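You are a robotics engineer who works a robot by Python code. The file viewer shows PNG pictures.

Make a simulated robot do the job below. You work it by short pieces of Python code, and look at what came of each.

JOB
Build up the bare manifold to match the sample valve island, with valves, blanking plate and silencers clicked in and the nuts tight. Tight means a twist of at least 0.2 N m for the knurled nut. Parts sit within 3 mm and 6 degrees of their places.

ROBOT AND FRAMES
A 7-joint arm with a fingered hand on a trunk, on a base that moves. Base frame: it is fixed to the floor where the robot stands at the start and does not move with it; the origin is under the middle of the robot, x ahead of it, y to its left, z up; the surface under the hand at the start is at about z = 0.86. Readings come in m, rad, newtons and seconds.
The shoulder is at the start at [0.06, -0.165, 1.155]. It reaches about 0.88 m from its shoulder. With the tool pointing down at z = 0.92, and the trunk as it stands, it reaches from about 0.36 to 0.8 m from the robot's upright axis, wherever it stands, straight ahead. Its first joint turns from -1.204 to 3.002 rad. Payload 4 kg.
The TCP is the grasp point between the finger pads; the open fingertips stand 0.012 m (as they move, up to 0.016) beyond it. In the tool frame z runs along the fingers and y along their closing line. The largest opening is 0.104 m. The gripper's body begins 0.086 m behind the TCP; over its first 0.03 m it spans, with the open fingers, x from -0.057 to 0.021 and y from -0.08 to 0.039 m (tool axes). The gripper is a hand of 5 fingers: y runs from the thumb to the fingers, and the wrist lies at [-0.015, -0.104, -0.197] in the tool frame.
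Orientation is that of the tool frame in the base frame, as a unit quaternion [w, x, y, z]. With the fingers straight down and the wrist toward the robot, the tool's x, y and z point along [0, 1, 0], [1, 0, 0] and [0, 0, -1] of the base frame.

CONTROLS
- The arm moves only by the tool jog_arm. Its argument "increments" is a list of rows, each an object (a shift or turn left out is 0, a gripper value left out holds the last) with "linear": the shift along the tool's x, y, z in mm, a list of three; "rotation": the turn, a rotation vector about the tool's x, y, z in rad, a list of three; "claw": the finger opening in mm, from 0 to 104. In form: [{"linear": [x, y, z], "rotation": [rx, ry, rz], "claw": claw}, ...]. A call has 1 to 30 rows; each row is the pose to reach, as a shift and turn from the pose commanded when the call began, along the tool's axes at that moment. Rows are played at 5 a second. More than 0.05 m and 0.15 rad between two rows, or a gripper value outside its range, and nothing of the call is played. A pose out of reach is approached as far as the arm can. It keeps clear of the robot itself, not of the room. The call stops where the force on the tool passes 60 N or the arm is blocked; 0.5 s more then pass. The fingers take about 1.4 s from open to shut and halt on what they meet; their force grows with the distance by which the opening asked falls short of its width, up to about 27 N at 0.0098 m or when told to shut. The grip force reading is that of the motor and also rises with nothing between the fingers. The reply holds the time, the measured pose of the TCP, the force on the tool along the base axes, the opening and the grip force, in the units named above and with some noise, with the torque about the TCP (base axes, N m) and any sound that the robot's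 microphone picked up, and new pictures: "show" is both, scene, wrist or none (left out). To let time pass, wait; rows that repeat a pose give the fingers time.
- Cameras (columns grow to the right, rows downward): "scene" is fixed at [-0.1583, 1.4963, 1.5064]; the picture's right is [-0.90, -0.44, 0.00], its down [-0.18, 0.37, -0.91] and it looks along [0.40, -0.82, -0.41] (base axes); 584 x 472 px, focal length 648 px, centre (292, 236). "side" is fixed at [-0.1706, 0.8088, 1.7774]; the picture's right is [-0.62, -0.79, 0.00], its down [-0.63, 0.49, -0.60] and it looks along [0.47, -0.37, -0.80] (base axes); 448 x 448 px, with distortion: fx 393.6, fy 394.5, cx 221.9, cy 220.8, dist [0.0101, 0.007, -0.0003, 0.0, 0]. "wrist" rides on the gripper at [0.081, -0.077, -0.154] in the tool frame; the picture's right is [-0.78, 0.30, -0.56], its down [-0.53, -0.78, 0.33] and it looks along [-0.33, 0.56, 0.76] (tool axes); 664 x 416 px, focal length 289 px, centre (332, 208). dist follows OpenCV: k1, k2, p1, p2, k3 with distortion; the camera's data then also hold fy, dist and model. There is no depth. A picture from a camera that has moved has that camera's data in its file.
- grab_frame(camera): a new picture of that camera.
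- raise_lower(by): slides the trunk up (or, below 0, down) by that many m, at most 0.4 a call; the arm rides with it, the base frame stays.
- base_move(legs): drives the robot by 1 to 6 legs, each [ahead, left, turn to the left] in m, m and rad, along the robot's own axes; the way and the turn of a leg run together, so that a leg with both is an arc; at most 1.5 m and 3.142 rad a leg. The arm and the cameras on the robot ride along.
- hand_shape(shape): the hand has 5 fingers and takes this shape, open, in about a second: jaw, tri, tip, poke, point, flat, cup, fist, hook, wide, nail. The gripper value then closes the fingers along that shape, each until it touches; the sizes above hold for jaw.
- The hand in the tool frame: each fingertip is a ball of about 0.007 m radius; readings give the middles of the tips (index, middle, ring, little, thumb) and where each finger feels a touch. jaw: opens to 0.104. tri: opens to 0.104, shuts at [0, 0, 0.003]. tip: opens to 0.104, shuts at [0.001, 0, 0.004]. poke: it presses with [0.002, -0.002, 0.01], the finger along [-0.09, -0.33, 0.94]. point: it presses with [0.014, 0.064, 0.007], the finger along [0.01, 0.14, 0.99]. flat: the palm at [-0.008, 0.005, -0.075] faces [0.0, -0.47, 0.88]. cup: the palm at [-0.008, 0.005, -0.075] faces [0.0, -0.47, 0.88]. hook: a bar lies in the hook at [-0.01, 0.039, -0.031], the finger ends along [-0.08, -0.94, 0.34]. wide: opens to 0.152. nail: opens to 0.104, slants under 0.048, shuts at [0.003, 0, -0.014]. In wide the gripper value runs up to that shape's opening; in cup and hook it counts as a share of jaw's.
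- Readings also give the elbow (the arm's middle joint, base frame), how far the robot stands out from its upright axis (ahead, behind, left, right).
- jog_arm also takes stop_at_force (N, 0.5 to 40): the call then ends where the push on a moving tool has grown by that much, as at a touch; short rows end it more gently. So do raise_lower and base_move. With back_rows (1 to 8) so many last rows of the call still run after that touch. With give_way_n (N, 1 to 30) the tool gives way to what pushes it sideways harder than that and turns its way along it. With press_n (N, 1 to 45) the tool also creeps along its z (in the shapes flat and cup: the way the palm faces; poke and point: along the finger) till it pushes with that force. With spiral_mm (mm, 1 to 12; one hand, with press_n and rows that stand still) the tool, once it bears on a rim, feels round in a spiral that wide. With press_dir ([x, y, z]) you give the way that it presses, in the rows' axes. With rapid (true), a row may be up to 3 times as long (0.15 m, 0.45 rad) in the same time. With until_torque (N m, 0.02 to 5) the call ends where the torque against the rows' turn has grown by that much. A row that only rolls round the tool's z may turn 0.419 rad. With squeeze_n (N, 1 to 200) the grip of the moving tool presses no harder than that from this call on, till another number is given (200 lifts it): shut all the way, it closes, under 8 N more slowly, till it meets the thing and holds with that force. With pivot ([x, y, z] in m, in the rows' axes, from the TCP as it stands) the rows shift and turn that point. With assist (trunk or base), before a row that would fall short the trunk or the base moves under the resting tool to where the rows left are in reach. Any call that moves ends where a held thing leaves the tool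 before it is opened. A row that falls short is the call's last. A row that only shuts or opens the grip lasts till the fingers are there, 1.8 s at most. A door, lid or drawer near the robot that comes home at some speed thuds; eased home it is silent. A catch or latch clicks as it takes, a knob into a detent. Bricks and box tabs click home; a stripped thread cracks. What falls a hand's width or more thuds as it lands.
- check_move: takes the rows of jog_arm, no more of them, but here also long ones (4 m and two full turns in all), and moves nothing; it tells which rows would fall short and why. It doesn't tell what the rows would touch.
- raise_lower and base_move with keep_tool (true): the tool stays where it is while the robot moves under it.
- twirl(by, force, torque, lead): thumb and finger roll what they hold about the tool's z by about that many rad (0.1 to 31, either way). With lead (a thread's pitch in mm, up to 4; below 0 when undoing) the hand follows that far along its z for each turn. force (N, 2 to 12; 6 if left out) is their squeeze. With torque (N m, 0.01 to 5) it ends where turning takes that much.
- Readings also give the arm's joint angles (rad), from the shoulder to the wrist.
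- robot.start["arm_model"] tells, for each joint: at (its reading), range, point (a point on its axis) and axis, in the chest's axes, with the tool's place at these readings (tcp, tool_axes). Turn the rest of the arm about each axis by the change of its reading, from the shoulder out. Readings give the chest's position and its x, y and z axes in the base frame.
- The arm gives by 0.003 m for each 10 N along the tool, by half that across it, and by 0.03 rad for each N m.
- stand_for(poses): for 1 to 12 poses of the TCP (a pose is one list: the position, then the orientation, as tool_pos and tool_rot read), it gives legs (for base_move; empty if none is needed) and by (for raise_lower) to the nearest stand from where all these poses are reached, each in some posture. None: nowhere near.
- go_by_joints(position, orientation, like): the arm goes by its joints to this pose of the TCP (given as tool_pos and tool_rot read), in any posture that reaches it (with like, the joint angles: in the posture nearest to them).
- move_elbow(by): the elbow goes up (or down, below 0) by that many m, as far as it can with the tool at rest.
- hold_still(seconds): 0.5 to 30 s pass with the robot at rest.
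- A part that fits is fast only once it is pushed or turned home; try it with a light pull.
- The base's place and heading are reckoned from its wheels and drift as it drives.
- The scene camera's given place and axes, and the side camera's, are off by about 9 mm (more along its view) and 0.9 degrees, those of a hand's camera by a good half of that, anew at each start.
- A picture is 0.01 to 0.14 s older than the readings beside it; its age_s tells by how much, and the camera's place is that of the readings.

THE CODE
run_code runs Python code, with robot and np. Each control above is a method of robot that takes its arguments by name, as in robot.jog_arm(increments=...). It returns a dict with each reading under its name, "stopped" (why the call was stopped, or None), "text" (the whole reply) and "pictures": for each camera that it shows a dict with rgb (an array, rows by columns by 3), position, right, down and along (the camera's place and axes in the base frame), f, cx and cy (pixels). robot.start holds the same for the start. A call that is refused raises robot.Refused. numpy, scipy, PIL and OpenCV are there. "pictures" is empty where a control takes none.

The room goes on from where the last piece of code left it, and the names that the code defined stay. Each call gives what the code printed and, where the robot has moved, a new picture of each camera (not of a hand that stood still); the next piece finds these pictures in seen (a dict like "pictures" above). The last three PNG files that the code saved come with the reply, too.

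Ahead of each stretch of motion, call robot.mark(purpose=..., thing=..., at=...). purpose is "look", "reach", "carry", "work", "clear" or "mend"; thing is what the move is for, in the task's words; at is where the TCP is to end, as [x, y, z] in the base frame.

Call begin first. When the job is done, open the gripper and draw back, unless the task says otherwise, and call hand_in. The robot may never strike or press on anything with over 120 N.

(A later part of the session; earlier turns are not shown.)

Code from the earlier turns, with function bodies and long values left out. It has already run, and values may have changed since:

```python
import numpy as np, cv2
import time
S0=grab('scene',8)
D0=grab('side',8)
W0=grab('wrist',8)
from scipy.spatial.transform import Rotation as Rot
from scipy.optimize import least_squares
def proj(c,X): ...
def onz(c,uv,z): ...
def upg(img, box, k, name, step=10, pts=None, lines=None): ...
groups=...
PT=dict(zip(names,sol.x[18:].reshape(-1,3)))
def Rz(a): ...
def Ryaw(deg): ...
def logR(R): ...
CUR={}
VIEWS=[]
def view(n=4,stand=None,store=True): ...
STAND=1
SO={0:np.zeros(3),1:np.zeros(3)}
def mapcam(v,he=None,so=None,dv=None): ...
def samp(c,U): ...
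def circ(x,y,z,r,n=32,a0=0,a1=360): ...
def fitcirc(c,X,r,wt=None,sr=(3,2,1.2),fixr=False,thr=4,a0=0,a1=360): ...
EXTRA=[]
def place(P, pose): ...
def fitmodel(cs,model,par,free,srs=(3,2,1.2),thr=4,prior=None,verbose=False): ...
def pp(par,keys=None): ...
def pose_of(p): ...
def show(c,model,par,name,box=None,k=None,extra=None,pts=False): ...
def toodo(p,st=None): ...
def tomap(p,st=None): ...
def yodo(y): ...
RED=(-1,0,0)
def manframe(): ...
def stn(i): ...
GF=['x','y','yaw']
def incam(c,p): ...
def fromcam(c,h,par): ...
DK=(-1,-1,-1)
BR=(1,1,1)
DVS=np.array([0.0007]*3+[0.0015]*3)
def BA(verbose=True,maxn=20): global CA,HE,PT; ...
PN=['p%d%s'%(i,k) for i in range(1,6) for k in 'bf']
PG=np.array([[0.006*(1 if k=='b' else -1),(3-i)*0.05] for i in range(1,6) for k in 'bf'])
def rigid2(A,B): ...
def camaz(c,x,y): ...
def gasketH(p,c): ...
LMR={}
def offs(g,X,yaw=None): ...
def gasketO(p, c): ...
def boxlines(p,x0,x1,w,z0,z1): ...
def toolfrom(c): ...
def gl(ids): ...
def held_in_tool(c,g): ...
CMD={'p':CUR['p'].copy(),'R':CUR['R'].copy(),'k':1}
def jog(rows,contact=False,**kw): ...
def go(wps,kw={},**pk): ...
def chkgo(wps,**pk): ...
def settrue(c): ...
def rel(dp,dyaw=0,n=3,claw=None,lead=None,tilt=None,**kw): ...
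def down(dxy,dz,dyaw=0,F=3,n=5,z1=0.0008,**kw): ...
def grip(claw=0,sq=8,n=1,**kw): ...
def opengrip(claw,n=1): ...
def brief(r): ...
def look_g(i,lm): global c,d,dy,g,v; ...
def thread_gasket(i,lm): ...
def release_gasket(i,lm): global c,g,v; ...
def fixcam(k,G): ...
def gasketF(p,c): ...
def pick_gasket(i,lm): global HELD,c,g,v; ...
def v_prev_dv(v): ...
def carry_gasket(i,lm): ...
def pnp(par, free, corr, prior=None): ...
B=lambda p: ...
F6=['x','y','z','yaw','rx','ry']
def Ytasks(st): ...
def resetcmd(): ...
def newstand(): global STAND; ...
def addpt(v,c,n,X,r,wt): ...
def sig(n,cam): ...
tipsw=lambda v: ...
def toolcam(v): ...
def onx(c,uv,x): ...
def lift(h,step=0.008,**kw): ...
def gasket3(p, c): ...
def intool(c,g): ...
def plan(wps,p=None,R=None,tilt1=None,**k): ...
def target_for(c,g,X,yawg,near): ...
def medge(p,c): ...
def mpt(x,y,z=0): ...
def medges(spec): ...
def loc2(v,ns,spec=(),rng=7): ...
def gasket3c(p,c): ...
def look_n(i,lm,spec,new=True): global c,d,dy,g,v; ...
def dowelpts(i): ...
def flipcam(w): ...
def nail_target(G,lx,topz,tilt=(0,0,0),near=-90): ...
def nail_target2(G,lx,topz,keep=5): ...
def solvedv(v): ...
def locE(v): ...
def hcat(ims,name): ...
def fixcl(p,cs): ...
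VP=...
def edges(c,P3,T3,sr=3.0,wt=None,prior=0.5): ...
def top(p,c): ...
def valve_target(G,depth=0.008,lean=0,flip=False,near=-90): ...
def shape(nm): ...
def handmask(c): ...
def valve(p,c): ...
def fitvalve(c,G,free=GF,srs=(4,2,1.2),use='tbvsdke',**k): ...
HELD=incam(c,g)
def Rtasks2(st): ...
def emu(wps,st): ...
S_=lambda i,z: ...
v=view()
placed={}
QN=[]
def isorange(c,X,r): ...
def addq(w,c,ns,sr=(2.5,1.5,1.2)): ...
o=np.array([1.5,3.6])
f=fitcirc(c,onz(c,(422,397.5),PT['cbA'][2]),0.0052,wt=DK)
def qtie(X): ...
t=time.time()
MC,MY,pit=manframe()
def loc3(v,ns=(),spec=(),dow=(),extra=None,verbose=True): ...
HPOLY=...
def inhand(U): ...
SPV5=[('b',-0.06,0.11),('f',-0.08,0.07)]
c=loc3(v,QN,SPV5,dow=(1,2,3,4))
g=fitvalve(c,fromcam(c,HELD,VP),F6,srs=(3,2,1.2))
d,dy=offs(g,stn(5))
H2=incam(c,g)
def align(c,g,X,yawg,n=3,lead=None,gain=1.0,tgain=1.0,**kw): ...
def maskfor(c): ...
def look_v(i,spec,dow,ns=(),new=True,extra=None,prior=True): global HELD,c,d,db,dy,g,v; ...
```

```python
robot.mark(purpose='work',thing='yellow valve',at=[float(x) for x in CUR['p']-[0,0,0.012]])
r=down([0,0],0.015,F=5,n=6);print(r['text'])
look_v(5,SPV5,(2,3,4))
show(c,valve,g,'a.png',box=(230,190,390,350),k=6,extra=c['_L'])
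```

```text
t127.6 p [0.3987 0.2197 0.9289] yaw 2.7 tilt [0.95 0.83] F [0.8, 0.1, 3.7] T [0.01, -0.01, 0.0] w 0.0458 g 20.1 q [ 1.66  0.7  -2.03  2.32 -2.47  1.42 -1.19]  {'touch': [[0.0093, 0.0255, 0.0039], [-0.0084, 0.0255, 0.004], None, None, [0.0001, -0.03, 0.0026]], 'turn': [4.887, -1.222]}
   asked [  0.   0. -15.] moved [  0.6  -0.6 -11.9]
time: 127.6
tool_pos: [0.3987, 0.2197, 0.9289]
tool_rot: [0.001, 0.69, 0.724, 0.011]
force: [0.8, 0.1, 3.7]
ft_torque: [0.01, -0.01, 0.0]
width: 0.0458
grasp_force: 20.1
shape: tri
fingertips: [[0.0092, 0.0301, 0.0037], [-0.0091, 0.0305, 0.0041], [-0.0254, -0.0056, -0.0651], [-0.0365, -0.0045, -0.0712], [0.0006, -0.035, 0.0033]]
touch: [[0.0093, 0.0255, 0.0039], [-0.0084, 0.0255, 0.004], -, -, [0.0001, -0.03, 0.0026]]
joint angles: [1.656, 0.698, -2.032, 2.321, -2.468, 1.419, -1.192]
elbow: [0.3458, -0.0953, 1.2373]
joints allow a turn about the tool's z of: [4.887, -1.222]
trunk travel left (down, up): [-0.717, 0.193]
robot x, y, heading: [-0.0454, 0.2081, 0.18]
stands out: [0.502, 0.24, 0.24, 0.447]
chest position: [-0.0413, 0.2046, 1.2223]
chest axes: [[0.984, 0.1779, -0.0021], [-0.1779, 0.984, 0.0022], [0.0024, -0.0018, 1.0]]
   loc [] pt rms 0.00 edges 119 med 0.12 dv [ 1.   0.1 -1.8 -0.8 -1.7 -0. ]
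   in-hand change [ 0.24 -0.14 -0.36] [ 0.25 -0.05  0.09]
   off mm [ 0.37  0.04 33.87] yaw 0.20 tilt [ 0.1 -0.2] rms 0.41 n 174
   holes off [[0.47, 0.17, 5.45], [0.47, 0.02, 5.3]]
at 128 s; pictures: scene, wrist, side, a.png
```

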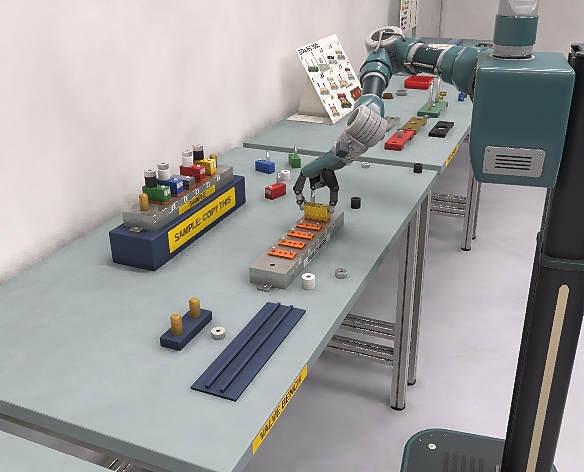

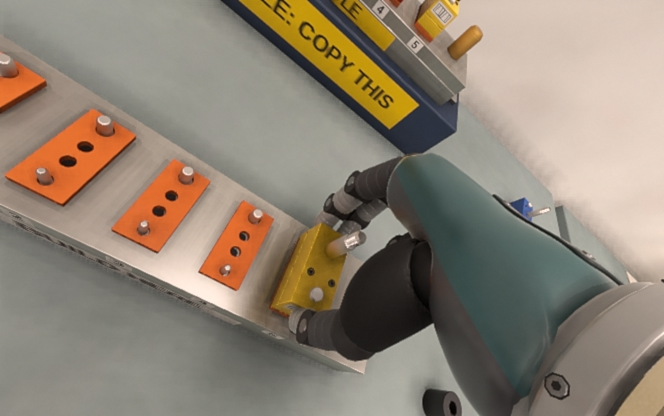

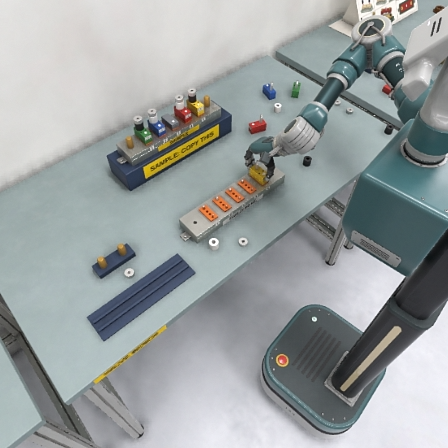

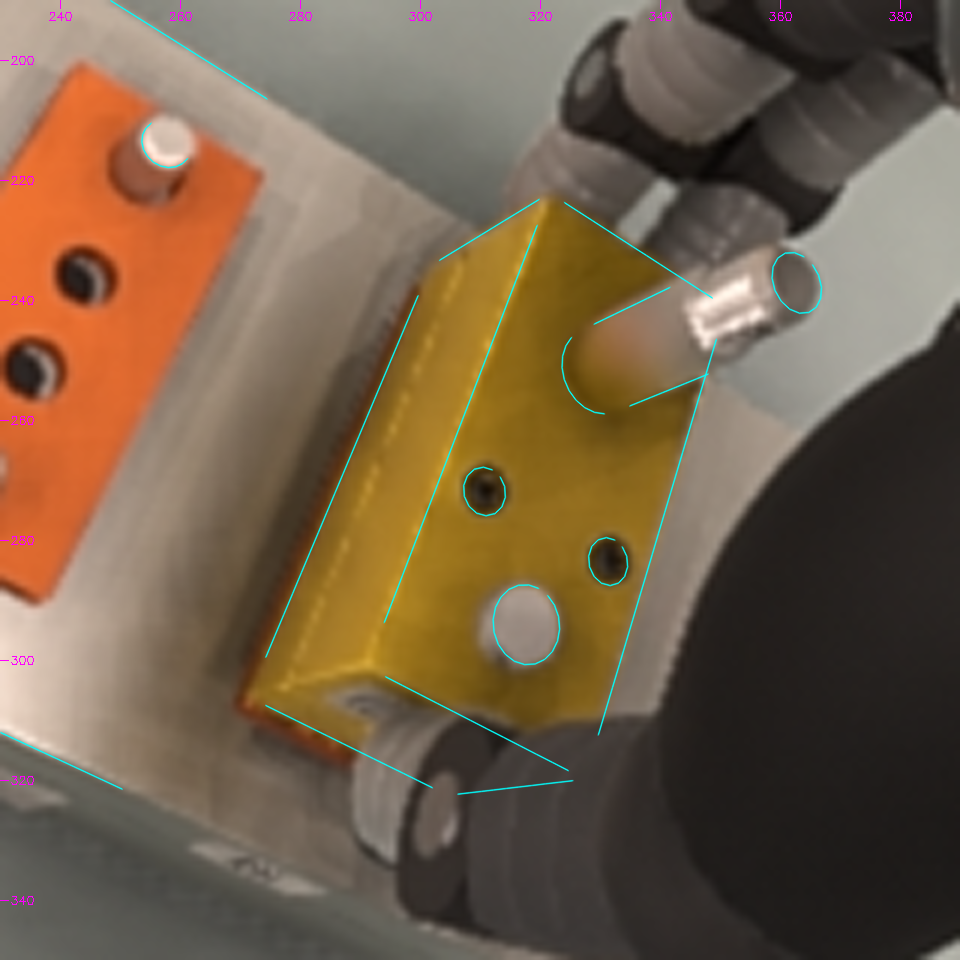

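```python
def press(N,n=5,**kw):
    dirn=[float(x) for x in CUR['R'].T@[0,0,-1]]
    r=jog([{'linear':[0,0,0]}]*n,press_n=N,press_dir=dirn,contact=True,**kw)
    print('   ',[l for l in r['text'].split('\n') if not l.split(':')[0] in ('time','tool_pos','tool_rot','force','ft_torque','width','grasp_force','shape','touch','joint angles','elbow','trunk travel left (down, up)','robot x, y, heading','stands out','chest position','chest axes') and not l.startswith('joints allow')]);return r
r=press(18)
look_v(5,SPV5,(2,3,4))
show(c,valve,g,'a.png',box=(230,190,390,350),k=6,extra=c['_L'])
```

```text
t128.7 p [0.4004 0.2194 0.9269] yaw 2.6 tilt [1.03 1.08] F [-1.4, -2.8, 17.3] T [0.03, 0.16, -0.06] w 0.0456 g 19.4 q [ 1.65  0.7  -2.03  2.31 -2.48  1.41 -1.19]  {'mean force': [-0.52, -1.33, 13.19], 'touch': [[0.0094, 0.0254, 0.0044], [-0.009, 0.0243, 0.0036], None, None, [0.0002, -0.0313, 0.0025]], 'turn': [4.887, -1.222], 'heard': 'snap'}
    ['mean force: [-0.52, -1.33, 13.19]', 'fingertips: [[0.0088, 0.0285, 0.0035], [-0.0094, 0.0285, 0.0035], [-0.0254, -0.0056, -0.0651], [-0.0365, -0.0045, -0.0712], [-0.0005, -0.0355, 0.003]]', 'heard: snap']
   loc [] pt rms 0.00 edges 119 med 0.09 dv [-0.1  0.2  0.5  0.2 -3.  -0.2]
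   in-hand change [ 0.9   0.06 -1.13] [-0.66 -0.67  0.07]
   off mm [ 0.52 -0.52 33.1 ] yaw -0.02 tilt [0.7 0.5] rms 0.38 n 176
   holes off [[0.24, -0.2, 4.41], [0.24, -0.19, 4.79]]
at 129 s; pictures: scene, wrist, side, a.png
```

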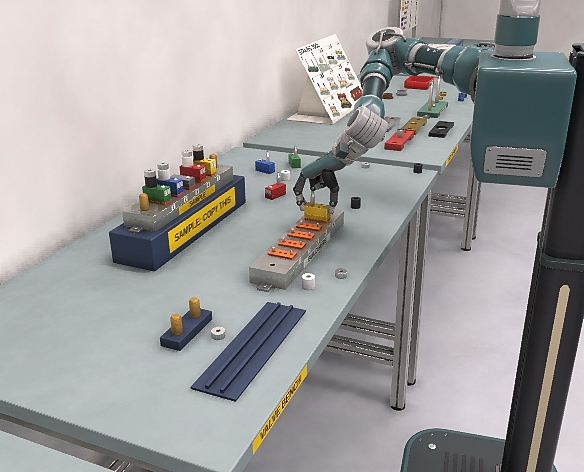

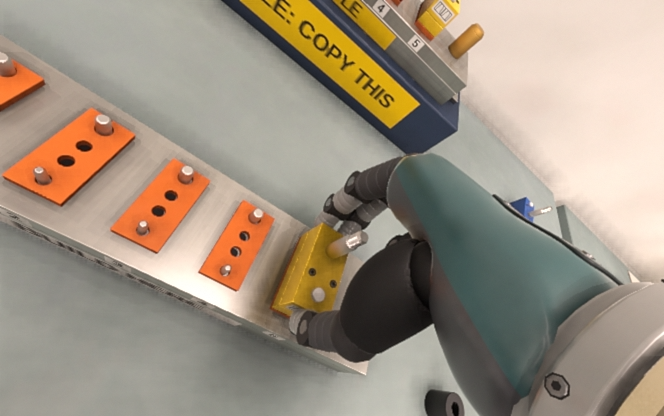

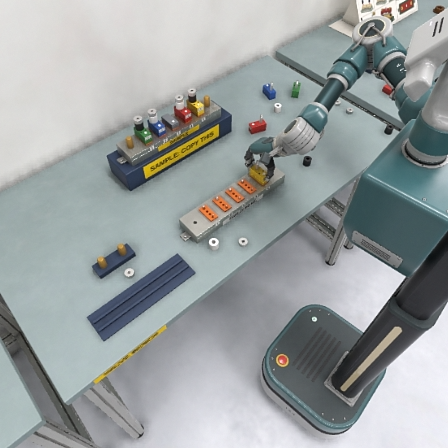

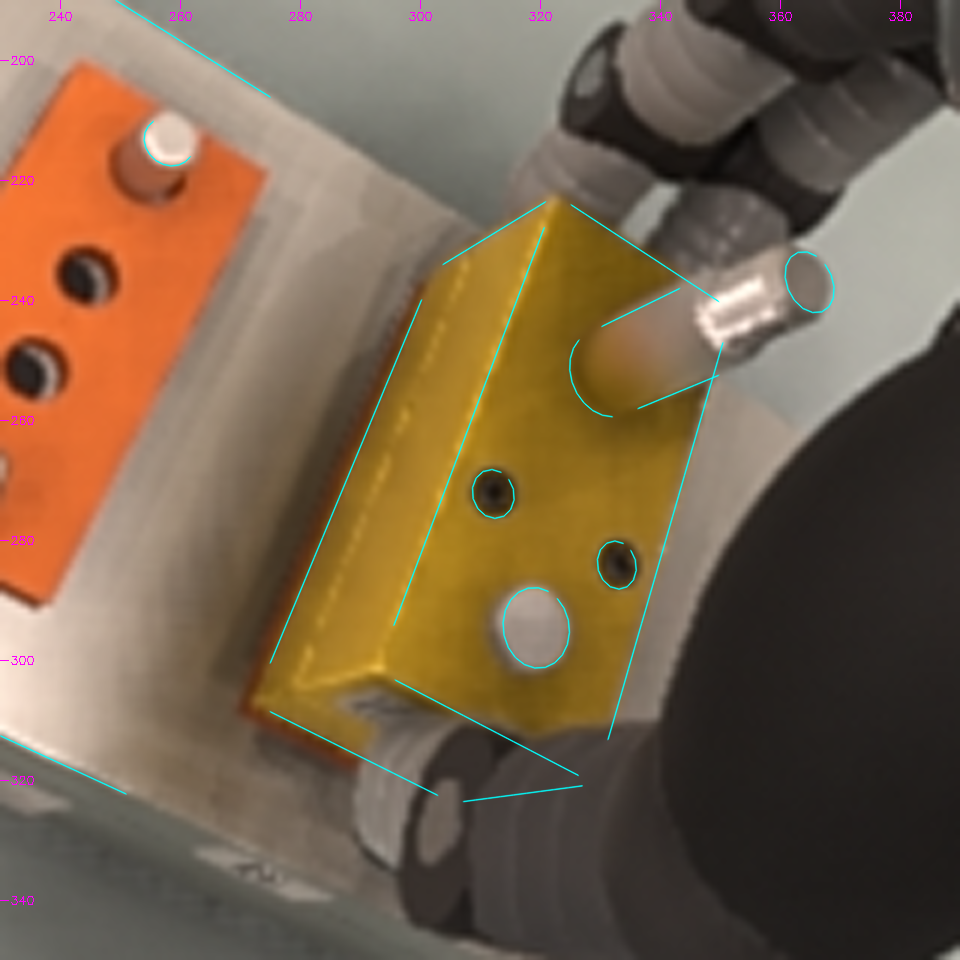

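```python
def pull(N=3.5,F0=None,k=0.0003):
    F0=CUR['force'][2] if F0 is None else F0;h=(F0+N)*k;L=CUR['R'].T@[0,0,1000*h]
    rows=[{'linear':[float(x*a) for x in L]} for a in(0.6,1,1,1)];z=CUR['p'][2];r=jog(rows,contact=True);CMD['p']=CUR['p'].copy()
    print('   pull: rose %.1f mm, Fz %.1f'%((CUR['p'][2]-z)*1000,r.get('mean force',r['force'])[2]));return r
r=pull()
look_v(5,SPV5,(2,3,4))
```

```text
t129.6 p [0.3993 0.2199 0.9293] yaw 2.6 tilt [0.87 0.91] F [1.9, -0.4, 4.0] T [0.03, 0.05, -0.01] w 0.0455 g 19.5 q [ 1.65  0.7  -2.03  2.32 -2.47  1.42 -1.19]  {'mean force': [1.11, -1.37, 4.55], 'touch': [[0.0092, 0.0251, 0.0035], [-0.0091, 0.025, 0.004], None, None, [0.0004, -0.0319, 0.0025]], 'turn': [4.887, -1.222]}
   pull: rose 2.4 mm, Fz 4.5
   loc [] pt rms 0.00 edges 119 med 0.10 dv [ 1.6 -0.4 -0.7 -0.2 -2.3 -1.9]
   in-hand change [-0.41  0.13  0.85] [ 0.36 -0.12  0.17]
   off mm [ 0.61 -0.56 33.13] yaw 0.01 tilt [0.8 0.5] rms 0.40 n 176
   holes off [[0.37, -0.19, 4.47], [0.37, -0.2, 4.79]]
at 130 s; pictures: scene, wrist, side
```

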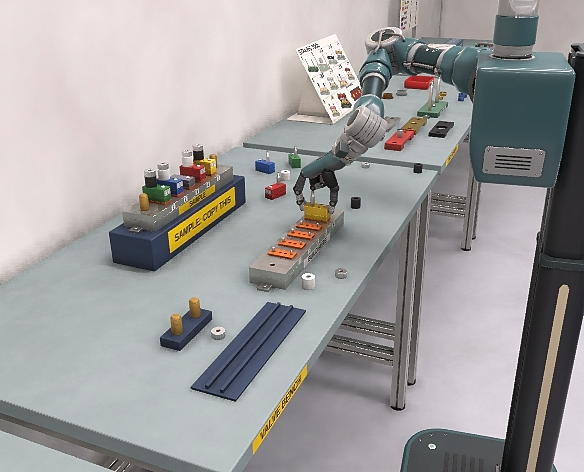

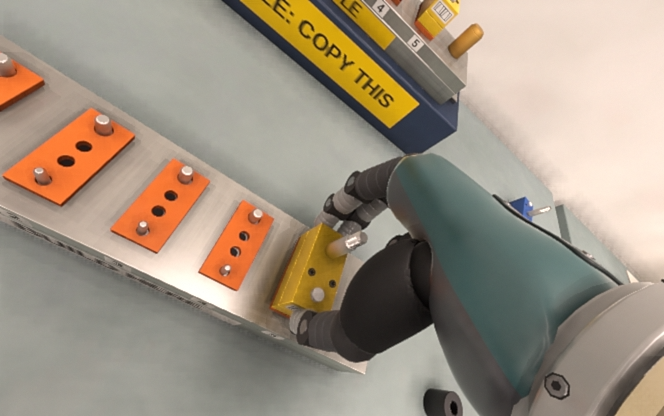

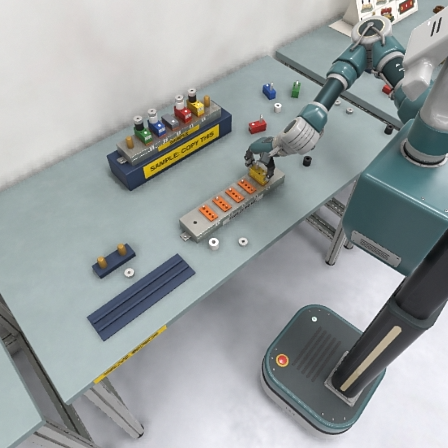

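```python
r=pull(3.5,F0=4.5,k=0.00048)
look_v(5,SPV5,(2,3,4))
```

```text
t130.5 p [0.4002 0.218  0.9274] yaw 2.8 tilt [0.71 0.75] F [1.9, 1.5, -3.8] T [-0.02, 0.02, -0.03] w 0.0454 g 20.0 q [ 1.66  0.7  -2.03  2.32 -2.46  1.42 -1.19]  {'mean force': [1.03, 0.64, -2.87], 'touch': [[0.0085, 0.0251, 0.0038], [-0.0088, 0.025, 0.0034], None, None, [0.0001, -0.0302, 0.0032]], 'turn': [4.887, -1.222]}
   pull: rose -1.9 mm, Fz -2.9
   loc [] pt rms 0.00 edges 119 med 0.10 dv [ 0.6 -0.2 -0.8 -1.1 -2.1  0.2]
   in-hand change [-0.54  0.08  0.47] [-0.15 -0.04  0.01]
   off mm [ 0.49 -0.54 33.06] yaw 0.01 tilt [0.7 0.6] rms 0.35 n 175
   holes off [[0.18, -0.21, 4.35], [0.18, -0.22, 4.77]]
at 131 s; pictures: scene, wrist, side
```

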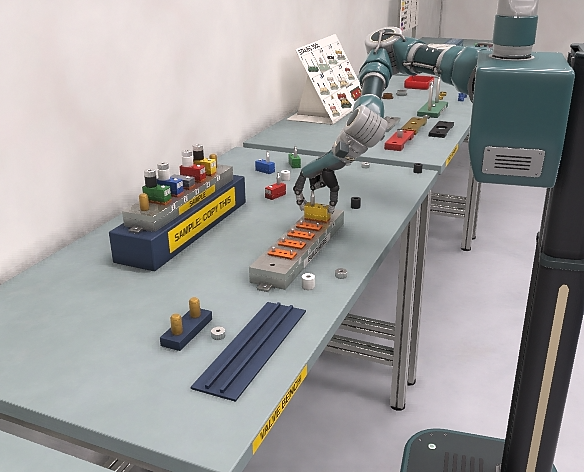

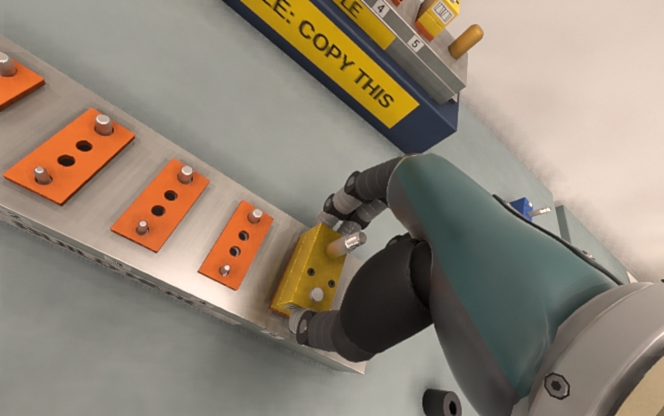

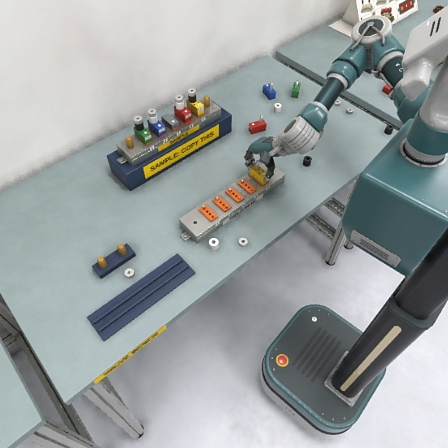

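```python
VSEAT={5:dict(g)}
robot.mark(purpose='clear',thing='yellow valve',at=[float(x) for x in CUR['p']+[0,0,0.05]])
opengrip(72);CMD['p']=CUR['p'].copy()
cs0,cd0=fixcam('S',S0),fixcam('D',D0);cw0=mapcam(W0,dv=W0['dv'])
ZT=0.8617
def vinit(dot,yawdeg,h=0.0285):
    yw=np.radians(yawdeg);X=np.r_[dot[:2],ZT+h]+Rz(yw)@[0.0171,0,0];return dict(VP,x=X[0],y=X[1],z=X[2],yaw=yw,h=h)
kg=PT['stGn'];OBJ={'R':vinit(PT['dotR'],-113),'B':vinit(PT['dotB'],160),'G':vinit(kg-Rz(np.radians(140))@[0.03,0,0],140),'P':vinit(PT['dotG'],92,0.0165)}
ims=[]
for k,G in OBJ.items():
    cc=[cs0,cd0]+([cw0] if k=='R' else [])
    G=dict(G,_use='tbvd' if k=='P' else 'tbvk')
    for it in range(2): G=fitmodel(cc,valve,fixcl(G,cc),GF+(['z'] if k=='P' else []),srs=(2,1.5,1.2));G.pop('_cl');G['h']=G['z']-ZT
    OBJ[k]=G;pp(G,GF+['z','h'])
    ims.append(np.vstack([show(q,valve,G,None,box=tuple(int(a) for a in np.r_[proj(q,pose_of(G)[:3])[0]-20,proj(q,pose_of(G)[:3])[0]+20].round()),k=10)[:390,:390] for q in(cs0,cd0)]))
hcat(ims,'a.png')
```

```text
t132.2 p [0.4002 0.2195 0.9296] yaw 2.8 tilt [0.79 0.83] F [-0.5, 0.1, 0.1] T [0.01, -0.03, -0.01] w 0.0714 g 0.0 q [ 1.66  0.7  -2.03  2.32 -2.46  1.42 -1.2 ]  {'mean force': [0.29, 0.06, -0.97], 'turn': [4.887, -1.222]}
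{'h': 28.5, 'x': 596.38, 'y': 42.43, 'z': 890.2, 'yaw': -105.21} rms 0.35 n 424 {'x': 0.1, 'y': 0.12, 'yaw': 0.39}
{'h': 28.5, 'x': 717.89, 'y': -126.18, 'z': 890.2, 'yaw': 165.14} rms 0.29 n 284 {'x': 0.2, 'y': 0.21, 'yaw': 0.54}
{'h': 28.5, 'x': 661.14, 'y': -211.69, 'z': 890.2, 'yaw': 128.26} rms 0.24 n 280 {'x': 0.22, 'y': 0.29, 'yaw': 0.32}
{'h': 15.45, 'x': 525.45, 'y': -144.95, 'z': 877.15, 'yaw': 90.51} rms 0.32 n 271 {'x': 0.36, 'y': 0.61, 'yaw': 0.43, 'z': 0.39}
at 132 s; pictures: scene, wrist, side, a.png
```

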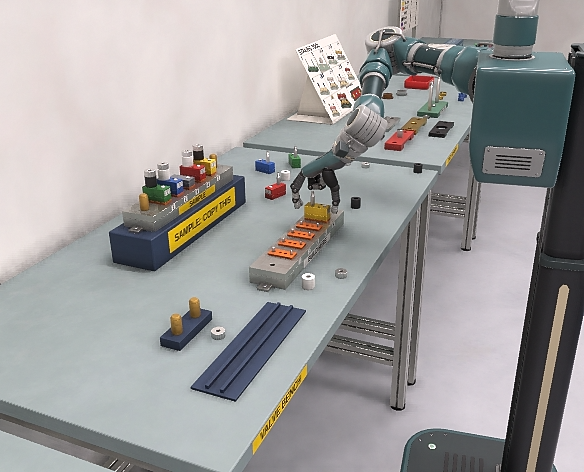

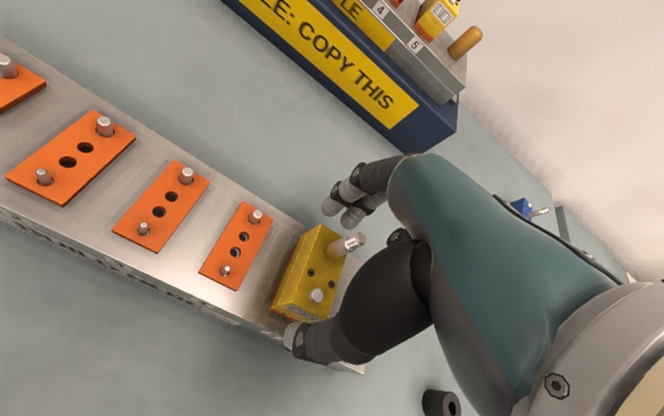

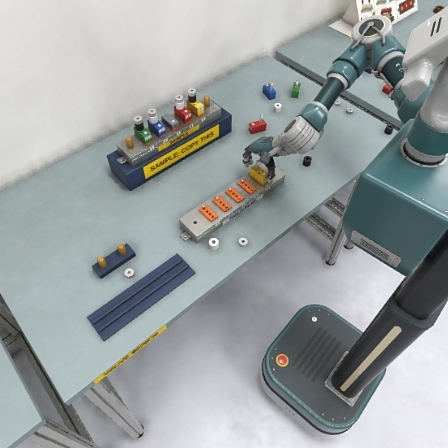

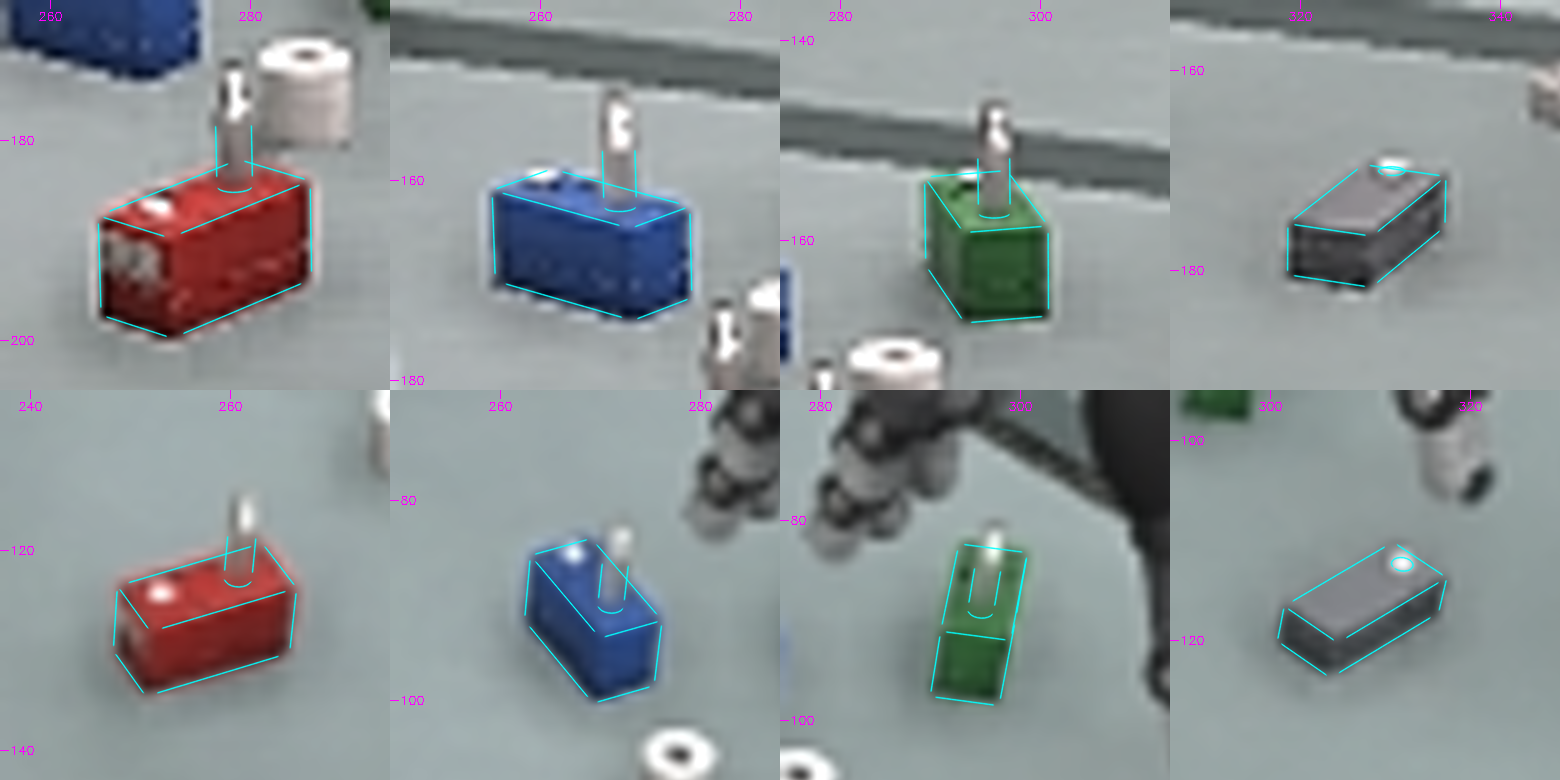

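```python
def valve_target(G,depth=0.008,lean=0,flip=False,near=-90):
    X=place(np.array([[0.001,0,-depth]]),pose_of(G))[0][0];ty=yodo(np.degrees(G['yaw'])+(180 if flip else 0));ty=near+((ty-near+180)%360-180)
    R=Ryaw(ty)@Rot.from_rotvec([0,np.radians(lean),0]).as_matrix()
    return toodo(X)-R@[-0.0003,-0.002,0.0037],ty,logR(R@Ryaw(ty).T),R
OBJ['P']['_use']='tbvd'
T,ty,tl,RT=valve_target(OBJ['P'],0.006,flip=True);print(T,ty)
robot.mark(purpose='reach',thing='blanking plate',at=[float(x) for x in T])
a=CMD['p']
r=go([(np.r_[a[:2],0.99],CUR['yaw'],72),(T+[0,0,0.07],ty,72),(T+[0,0,0.03],ty,72)],blend=0.03)
v=view();c=mapcam(v)
g=fitvalve(c,OBJ['P'],GF,use='tbvd');g=fitvalve(c,g,GF+['z','h','dx','dr','dh'],use='tbvd',srs=(2,1.2));pp(g)
show(c,valve,g,'a.png',pts=True)
```

```text
[ 0.5271 -0.1412  0.8748] -89.36811236729159
t136.9 p [ 0.5284 -0.1415  0.9062] yaw -89.3 tilt [ 0.   -0.11] F [0.6, 0.6, 0.7] T [0.02, -0.02, -0.02] w 0.0714 g 0.1 q [ 1.62  1.1  -2.    1.6  -2.06  1.62 -0.83]  {'turn': [4.189, -1.745]}
   err mm [ 1.3 -0.3  1.4]
{'x1': 29.0, 'x0': -27.0, 'w': 13.0, 'h': 17.76, 'sx': -6.01, 'sy': 8.01, 'sr': 2.46, 'dx': -17.33, 'dh': 2.56, 'dr': 3.97, 'kx': 12.96, 'kr': 4.8, 'x': 525.16, 'y': -146.48, 'z': 877.77, 'yaw': 89.5} rms 0.21 n 126 {'x': 0.12, 'y': 0.12, 'yaw': 0.15, 'z': 0.32, 'h': 0.26, 'dx': 0.15, 'dr': 0.06, 'dh': 0.27}
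at 137 s; pictures: scene, wrist, side, a.png
```

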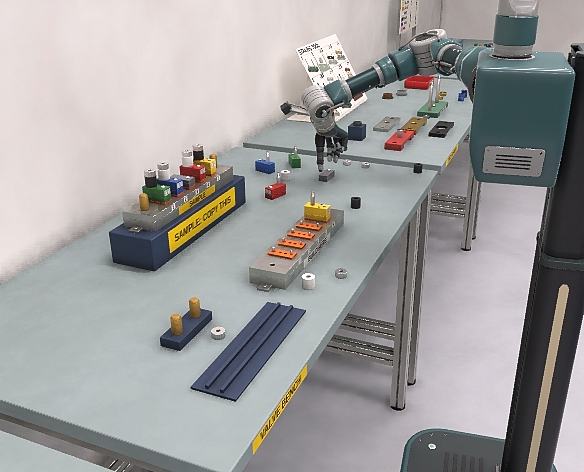

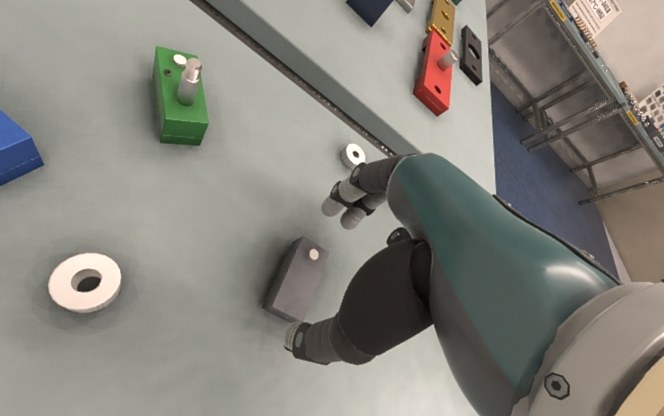

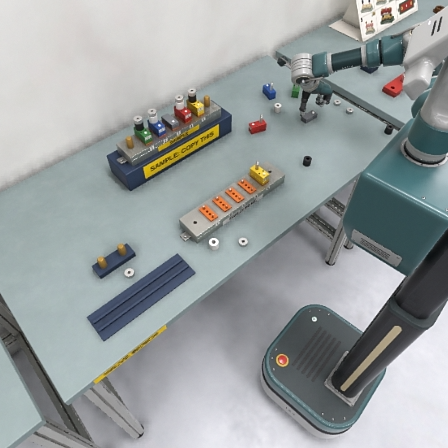

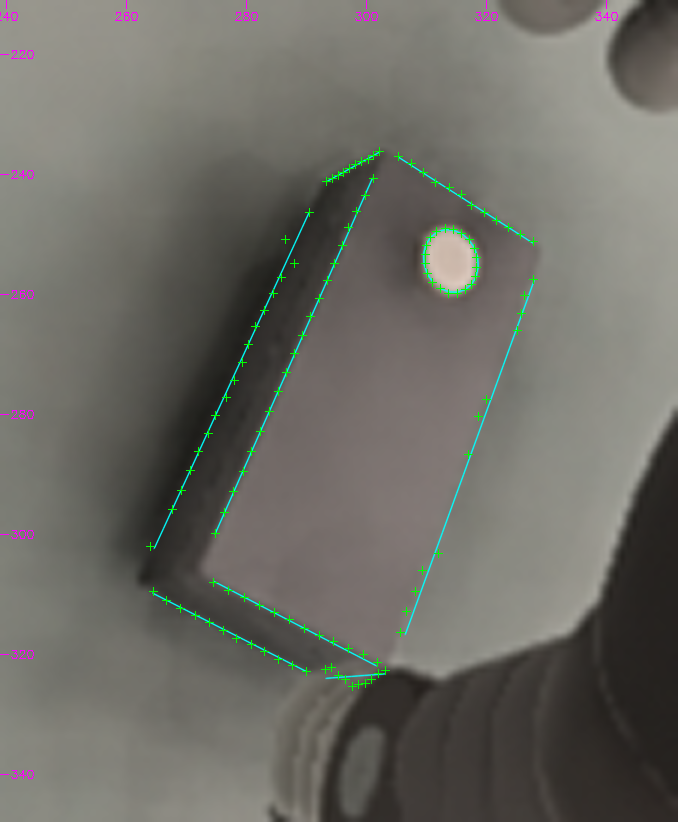

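```python
VP1=v;PLT=dict(g,h=0.0168);CMD['p']+=0.5*(CUR['p']-CMD['p'])
T,ty,tl,RT=valve_target(PLT,0.0052,flip=True)
rel(T-CUR['p'],ty-CUR['yaw'],n=4,lead=3)
r=grip(0,20)
v=view();c=mapcam(v);c['mask']=maskfor(c);g=fitvalve(c,PLT,GF,use='tbvd');g=fitvalve(c,g,GF+['z'],use='tbvd',srs=(2,1.2));pp(g,GF+['z']);HELD=incam(c,g);print(intool(c,g))
show(c,valve,g,'a.png',pts=True)
```

```text
t138.1 p [ 0.5243 -0.1422  0.8761] yaw -90.2 tilt [-0.11  0.  ] F [0.6, 0.4, 0.7] T [-0.03, -0.02, -0.02] w 0.0714 g 0.1 q [ 1.56  1.08 -2.    1.57 -2.07  1.57 -0.78]  {'turn': [4.189, -1.745]}
   asked [ -1.6  -1.3 -29.9] moved [ -4.1  -0.7 -30.1]
t139.4 p [ 0.5242 -0.142   0.8765] yaw -90.2 tilt [-0.11  0.  ] F [-0.2, 0.9, 0.4] T [-0.03, 0.0, 0.0] w 0.0507 g 19.8 q [ 1.56  1.08 -2.    1.57 -2.07  1.57 -0.78]  {'mean force': [0.1, 0.05, 0.03], 'touch': [[0.009, 0.0269, 0.0038], [-0.0087, 0.0273, 0.0036], None, None, [-0.0004, -0.0288, 0.0028]], 'turn': [4.189, -1.745]}
   tips [[0.0097, 0.0321, 0.0035], [-0.0084, 0.0327, 0.0036], [-0.0255, -0.0073, -0.0578], [-0.0363, -0.0081, -0.0627], [0.0005, -0.0348, 0.003]]
{'x': 525.17, 'y': -147.09, 'z': 876.22, 'yaw': 90.29} rms 0.33 n 103 {'x': 0.12, 'y': 0.14, 'yaw': 0.15, 'z': 0.26}
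(array([ 0.002 ,  0.0005, -0.0012]), array([[-0.0114, -0.9999, -0.0012],
       [-0.9999,  0.0114, -0.003 ],
       [ 0.003 ,  0.0012, -1.    ]]))
at 139 s; pictures: scene, wrist, side, a.png
```

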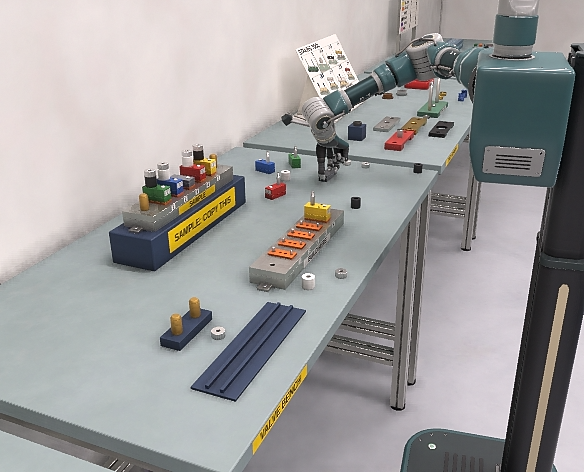

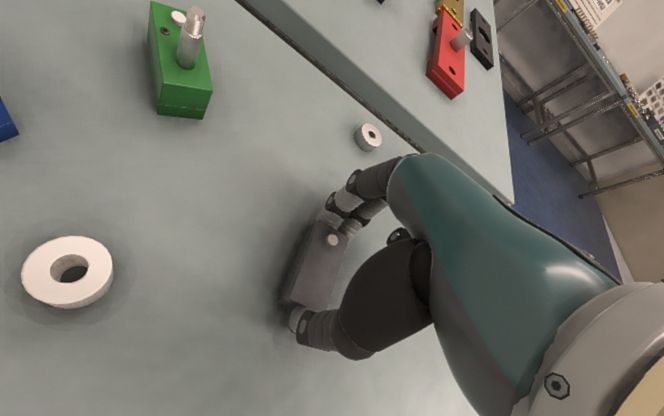

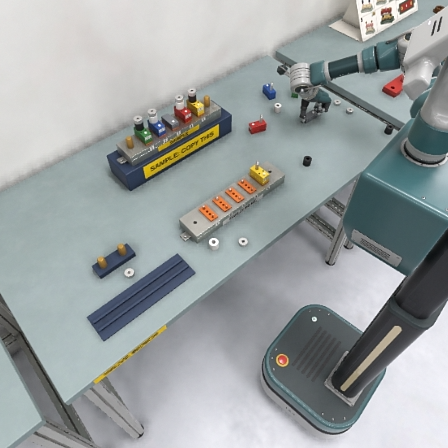

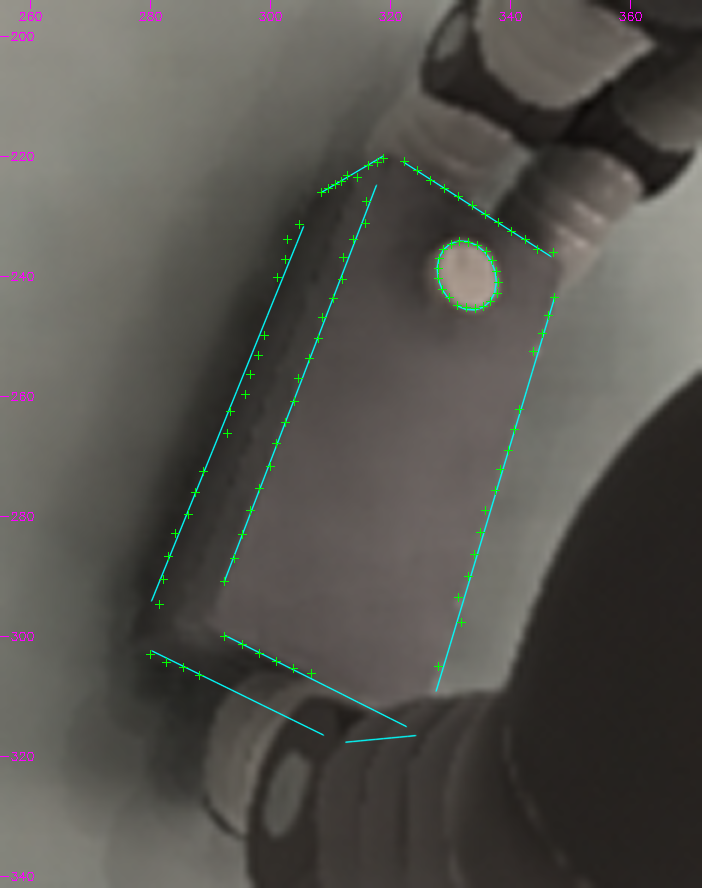

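```python
VP2=v
r=jog([{'linear':[0,0,0],'claw':63},{'linear':[1.8,0,0],'claw':63},{'linear':[1.8,0,0],'claw':0}],squeeze_n=20);print(r['fingertips'])
v=view();c=mapcam(v);c['mask']=maskfor(c);g=fitvalve(c,g,GF,use='tbvd');g=fitvalve(c,g,GF+['z'],use='tbvd',srs=(2,1.2));pp(g,GF+['z']);HELD=incam(c,g);print(intool(c,g))
PLT=dict(g)
T,ty,tl=target_for(c,g,stn(3)+[0,0,0.038],MY,-178);print(T,ty,np.degrees(tl))
a=CMD['p'];wp=[(np.r_[a[:2],0.95],CUR['yaw']),([0.47,0.12,0.995],-130),(np.r_[T[:2],0.99],ty),(T,ty)]
chkgo(wp,blend=0.03)
```

```text
t141.9 p [ 0.5282 -0.1432  0.8749] yaw -90.2 tilt [-0.11  0.  ] F [-0.4, 0.4, -0.2] T [0.02, 0.02, -0.02] w 0.0485 g 19.4 q [ 1.56  1.08 -2.    1.56 -2.06  1.57 -0.79]  {'touch': [[0.009, 0.0271, 0.0038], [-0.0085, 0.0274, 0.0041], None, None, [0.0001, -0.0286, 0.0033]], 'turn': [4.189, -1.745]}
[[0.0091, 0.0307, 0.0042], [-0.0084, 0.0327, 0.0036], [-0.0247, -0.0069, -0.06], [-0.0358, -0.0062, -0.0662], [-0.0002, -0.0332, 0.0032]]
{'x': 525.82, 'y': -149.49, 'z': 876.92, 'yaw': 89.45} rms 0.31 n 106 {'x': 0.13, 'y': 0.16, 'yaw': 0.14, 'z': 0.28}
(array([ 0.0001,  0.0011, -0.0016]), array([[ 0.0042, -1.    , -0.0022],
       [-1.    , -0.0042, -0.0013],
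       [ 0.0013,  0.0022, -1.    ]]))
[0.3929 0.3197 0.933 ] -177.28156198862843 [ 0.1319 -0.0682  0.0001]
20 every row is in reach
fingertips at the last pose, as now bent (base frame): [[0.362, 0.309, 0.928], [0.36, 0.327, 0.928], [0.398, 0.345, 0.992], [0.398, 0.356, 0.998], [0.426, 0.321, 0.929]]
at 142 s; pictures: scene, wrist, side
```

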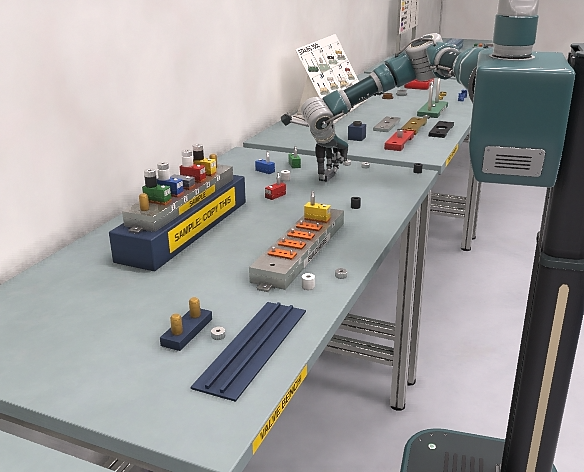

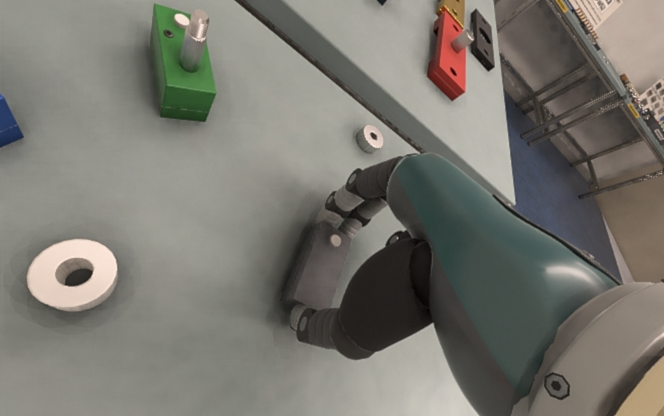

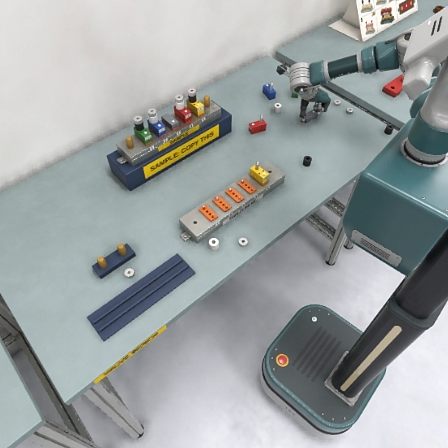

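```python
robot.mark(purpose='carry',thing='blanking plate',at=[float(T[0]),float(T[1]),float(T[2]-0.017)])
r=go(wp,blend=0.03)
v=view();c=mapcam(v)
SPR=lambda i:[('b',-0.17,(3-i)*0.05-0.035),('f',-0.17,(3-i)*0.05-0.04),('r',-0.035,0.035)]
upg(v['rgb'],(0,0,664,416),2,'a.png',lines=[proj(c,l[0]) for l in medges(SPR(3))]+[proj(c,P) for P in dowelpts(4)],pts=proj(c,[PT['hR'],PT['q4b'],PT['q4f']]),step=50)
```

```text
t146.3 p [0.3928 0.3207 0.9325] yaw -177.4 tilt [-0.08  0.08] F [0.1, 0.4, -1.1] T [-0.01, 0.01, -0.01] w 0.0462 g 19.5 q [ 1.66  0.22 -2.    1.35 -0.78  1.47  1.07]  {'touch': [[0.0081, 0.0268, 0.0038], [-0.0081, 0.0279, 0.0039], None, None, [0.0, -0.0289, 0.0031]], 'turn': [1.571, -4.363]}
   err mm [-0.1  1.  -0.5]
at 146 s; pictures: scene, wrist, side, a.png
```

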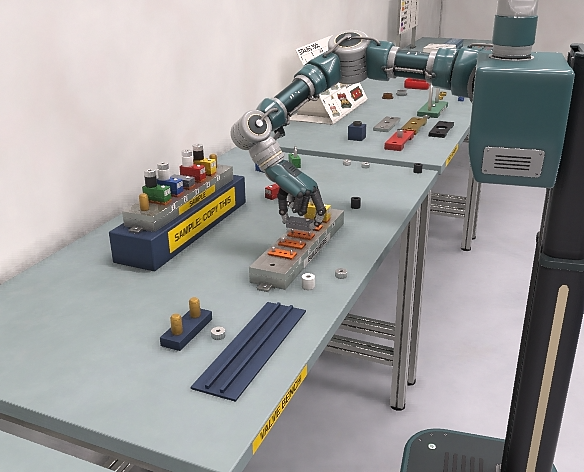

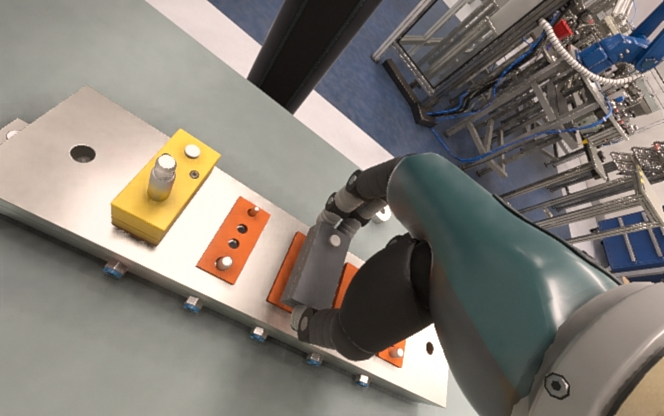

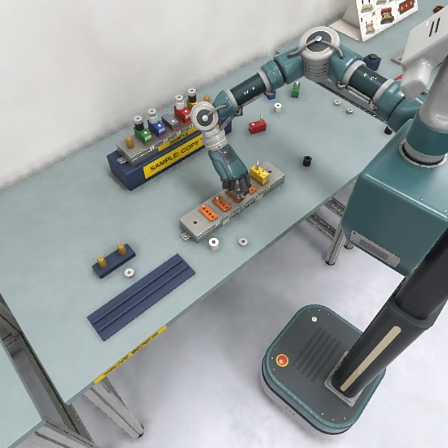

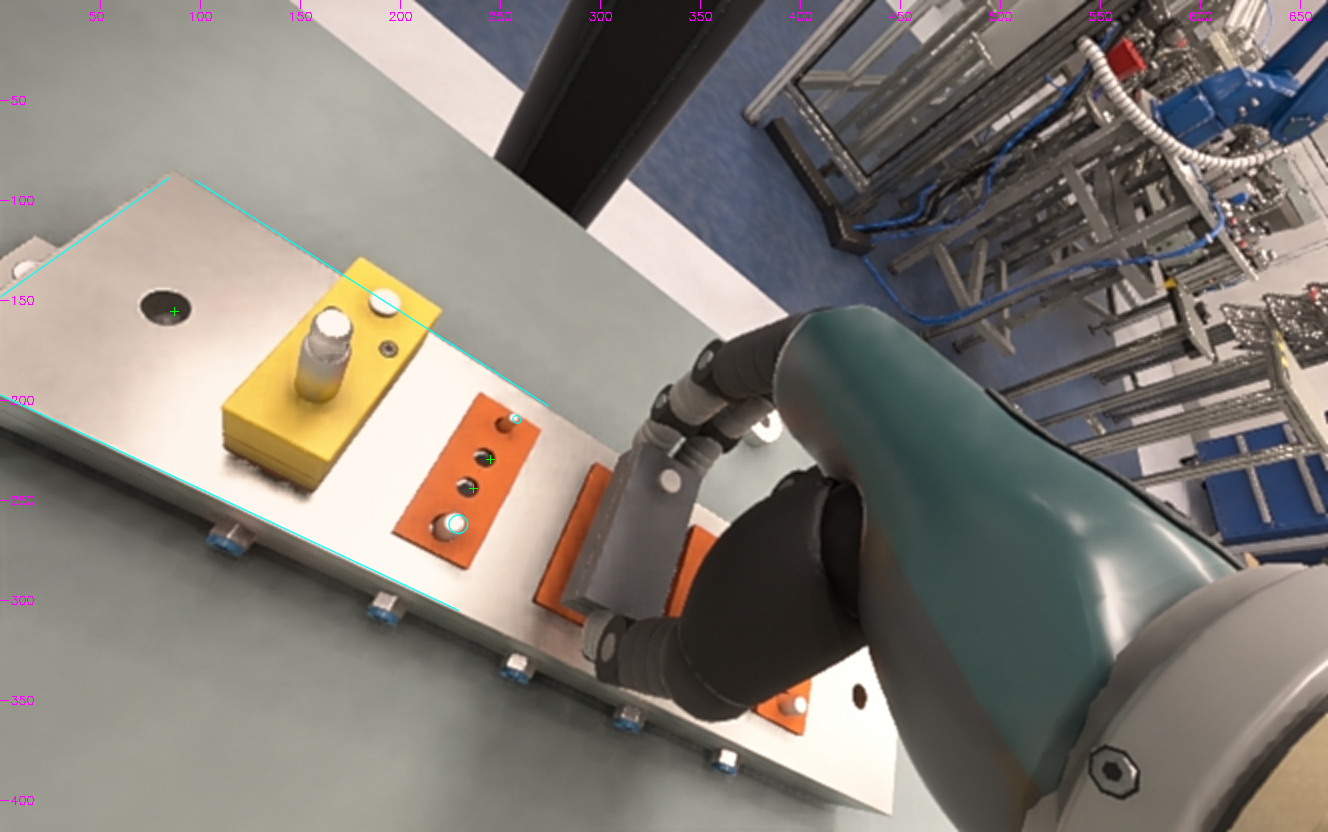

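```python
def SPR(i):
    y=(3-i)*0.05;return [('b',-0.17,y-0.035),('b',y+0.06,0.17),('f',-0.17,-0.125),('f',-0.07,y-0.04),('r',-0.035,0.02)]
c=loc3(v,(),SPR(3),dow=(4,1))
for n in('hR','hL'):
    f=fitcirc(c,PT[n],0.005,wt=DK,sr=(5,3,1.3));print(n,Rz(MY).T@(f[0]-MC),f[1:])
yv=fitvalve(c,dict(VP,x=stn(5)[0],y=stn(5)[1],z=stn(5)[2]+0.033,yaw=MY,rx=0,ry=0),F6);offs(yv,stn(5))
c['mask']=maskfor(c)
g=fitvalve(c,fromcam(c,HELD,PLT),GF,use='tbvd');g=fitvalve(c,g,F6+['h'],use='tbvd',srs=(2,1.2));pp(g,F6+['h']);d,dy=offs(g,stn(3));H2=incam(c,g);print((H2[0]-HELD[0])*1000,np.degrees(logR(H2[1]@HELD[1].T)))
show(c,valve,g,'a.png',box=(190,170,450,400),k=5,extra=c['_L'],pts=True)
```

```text
loc [] pt rms 0.00 edges 143 med 0.17 dv [-0.   1.1 -0.2 -1.4 21.7  1.3]
hR [ 0.0009 -0.1477 -0.0001] (np.float64(0.005476352087361588), np.float64(0.18861275739797456), np.float64(1.0))
hL [ 0.0009  0.1474 -0.0001] (np.float64(0.004960753474377794), np.float64(0.1553945577128529), np.float64(1.0))
   off mm [-0.27 -0.12 33.29] yaw 0.32 tilt [-0.1  1.5] rms 0.23 n 199
{'h': 18.35, 'x': 392.2, 'y': 316.89, 'z': 933.48, 'yaw': 2.49, 'rx': 1.24, 'ry': 0.84} rms 0.32 n 113 {'x': 0.31, 'y': 0.29, 'z': 0.6, 'yaw': 0.28, 'rx': 0.48, 'ry': 0.53, 'h': 0.56}
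   off mm [ 0.78  1.78 36.79] yaw 0.13 tilt [1.2 0.8] rms 0.32 n 113
[-0.1737  0.0128 -0.1512] [-0.5981  0.59   -1.0923]
at 146 s; pictures: a.png
```

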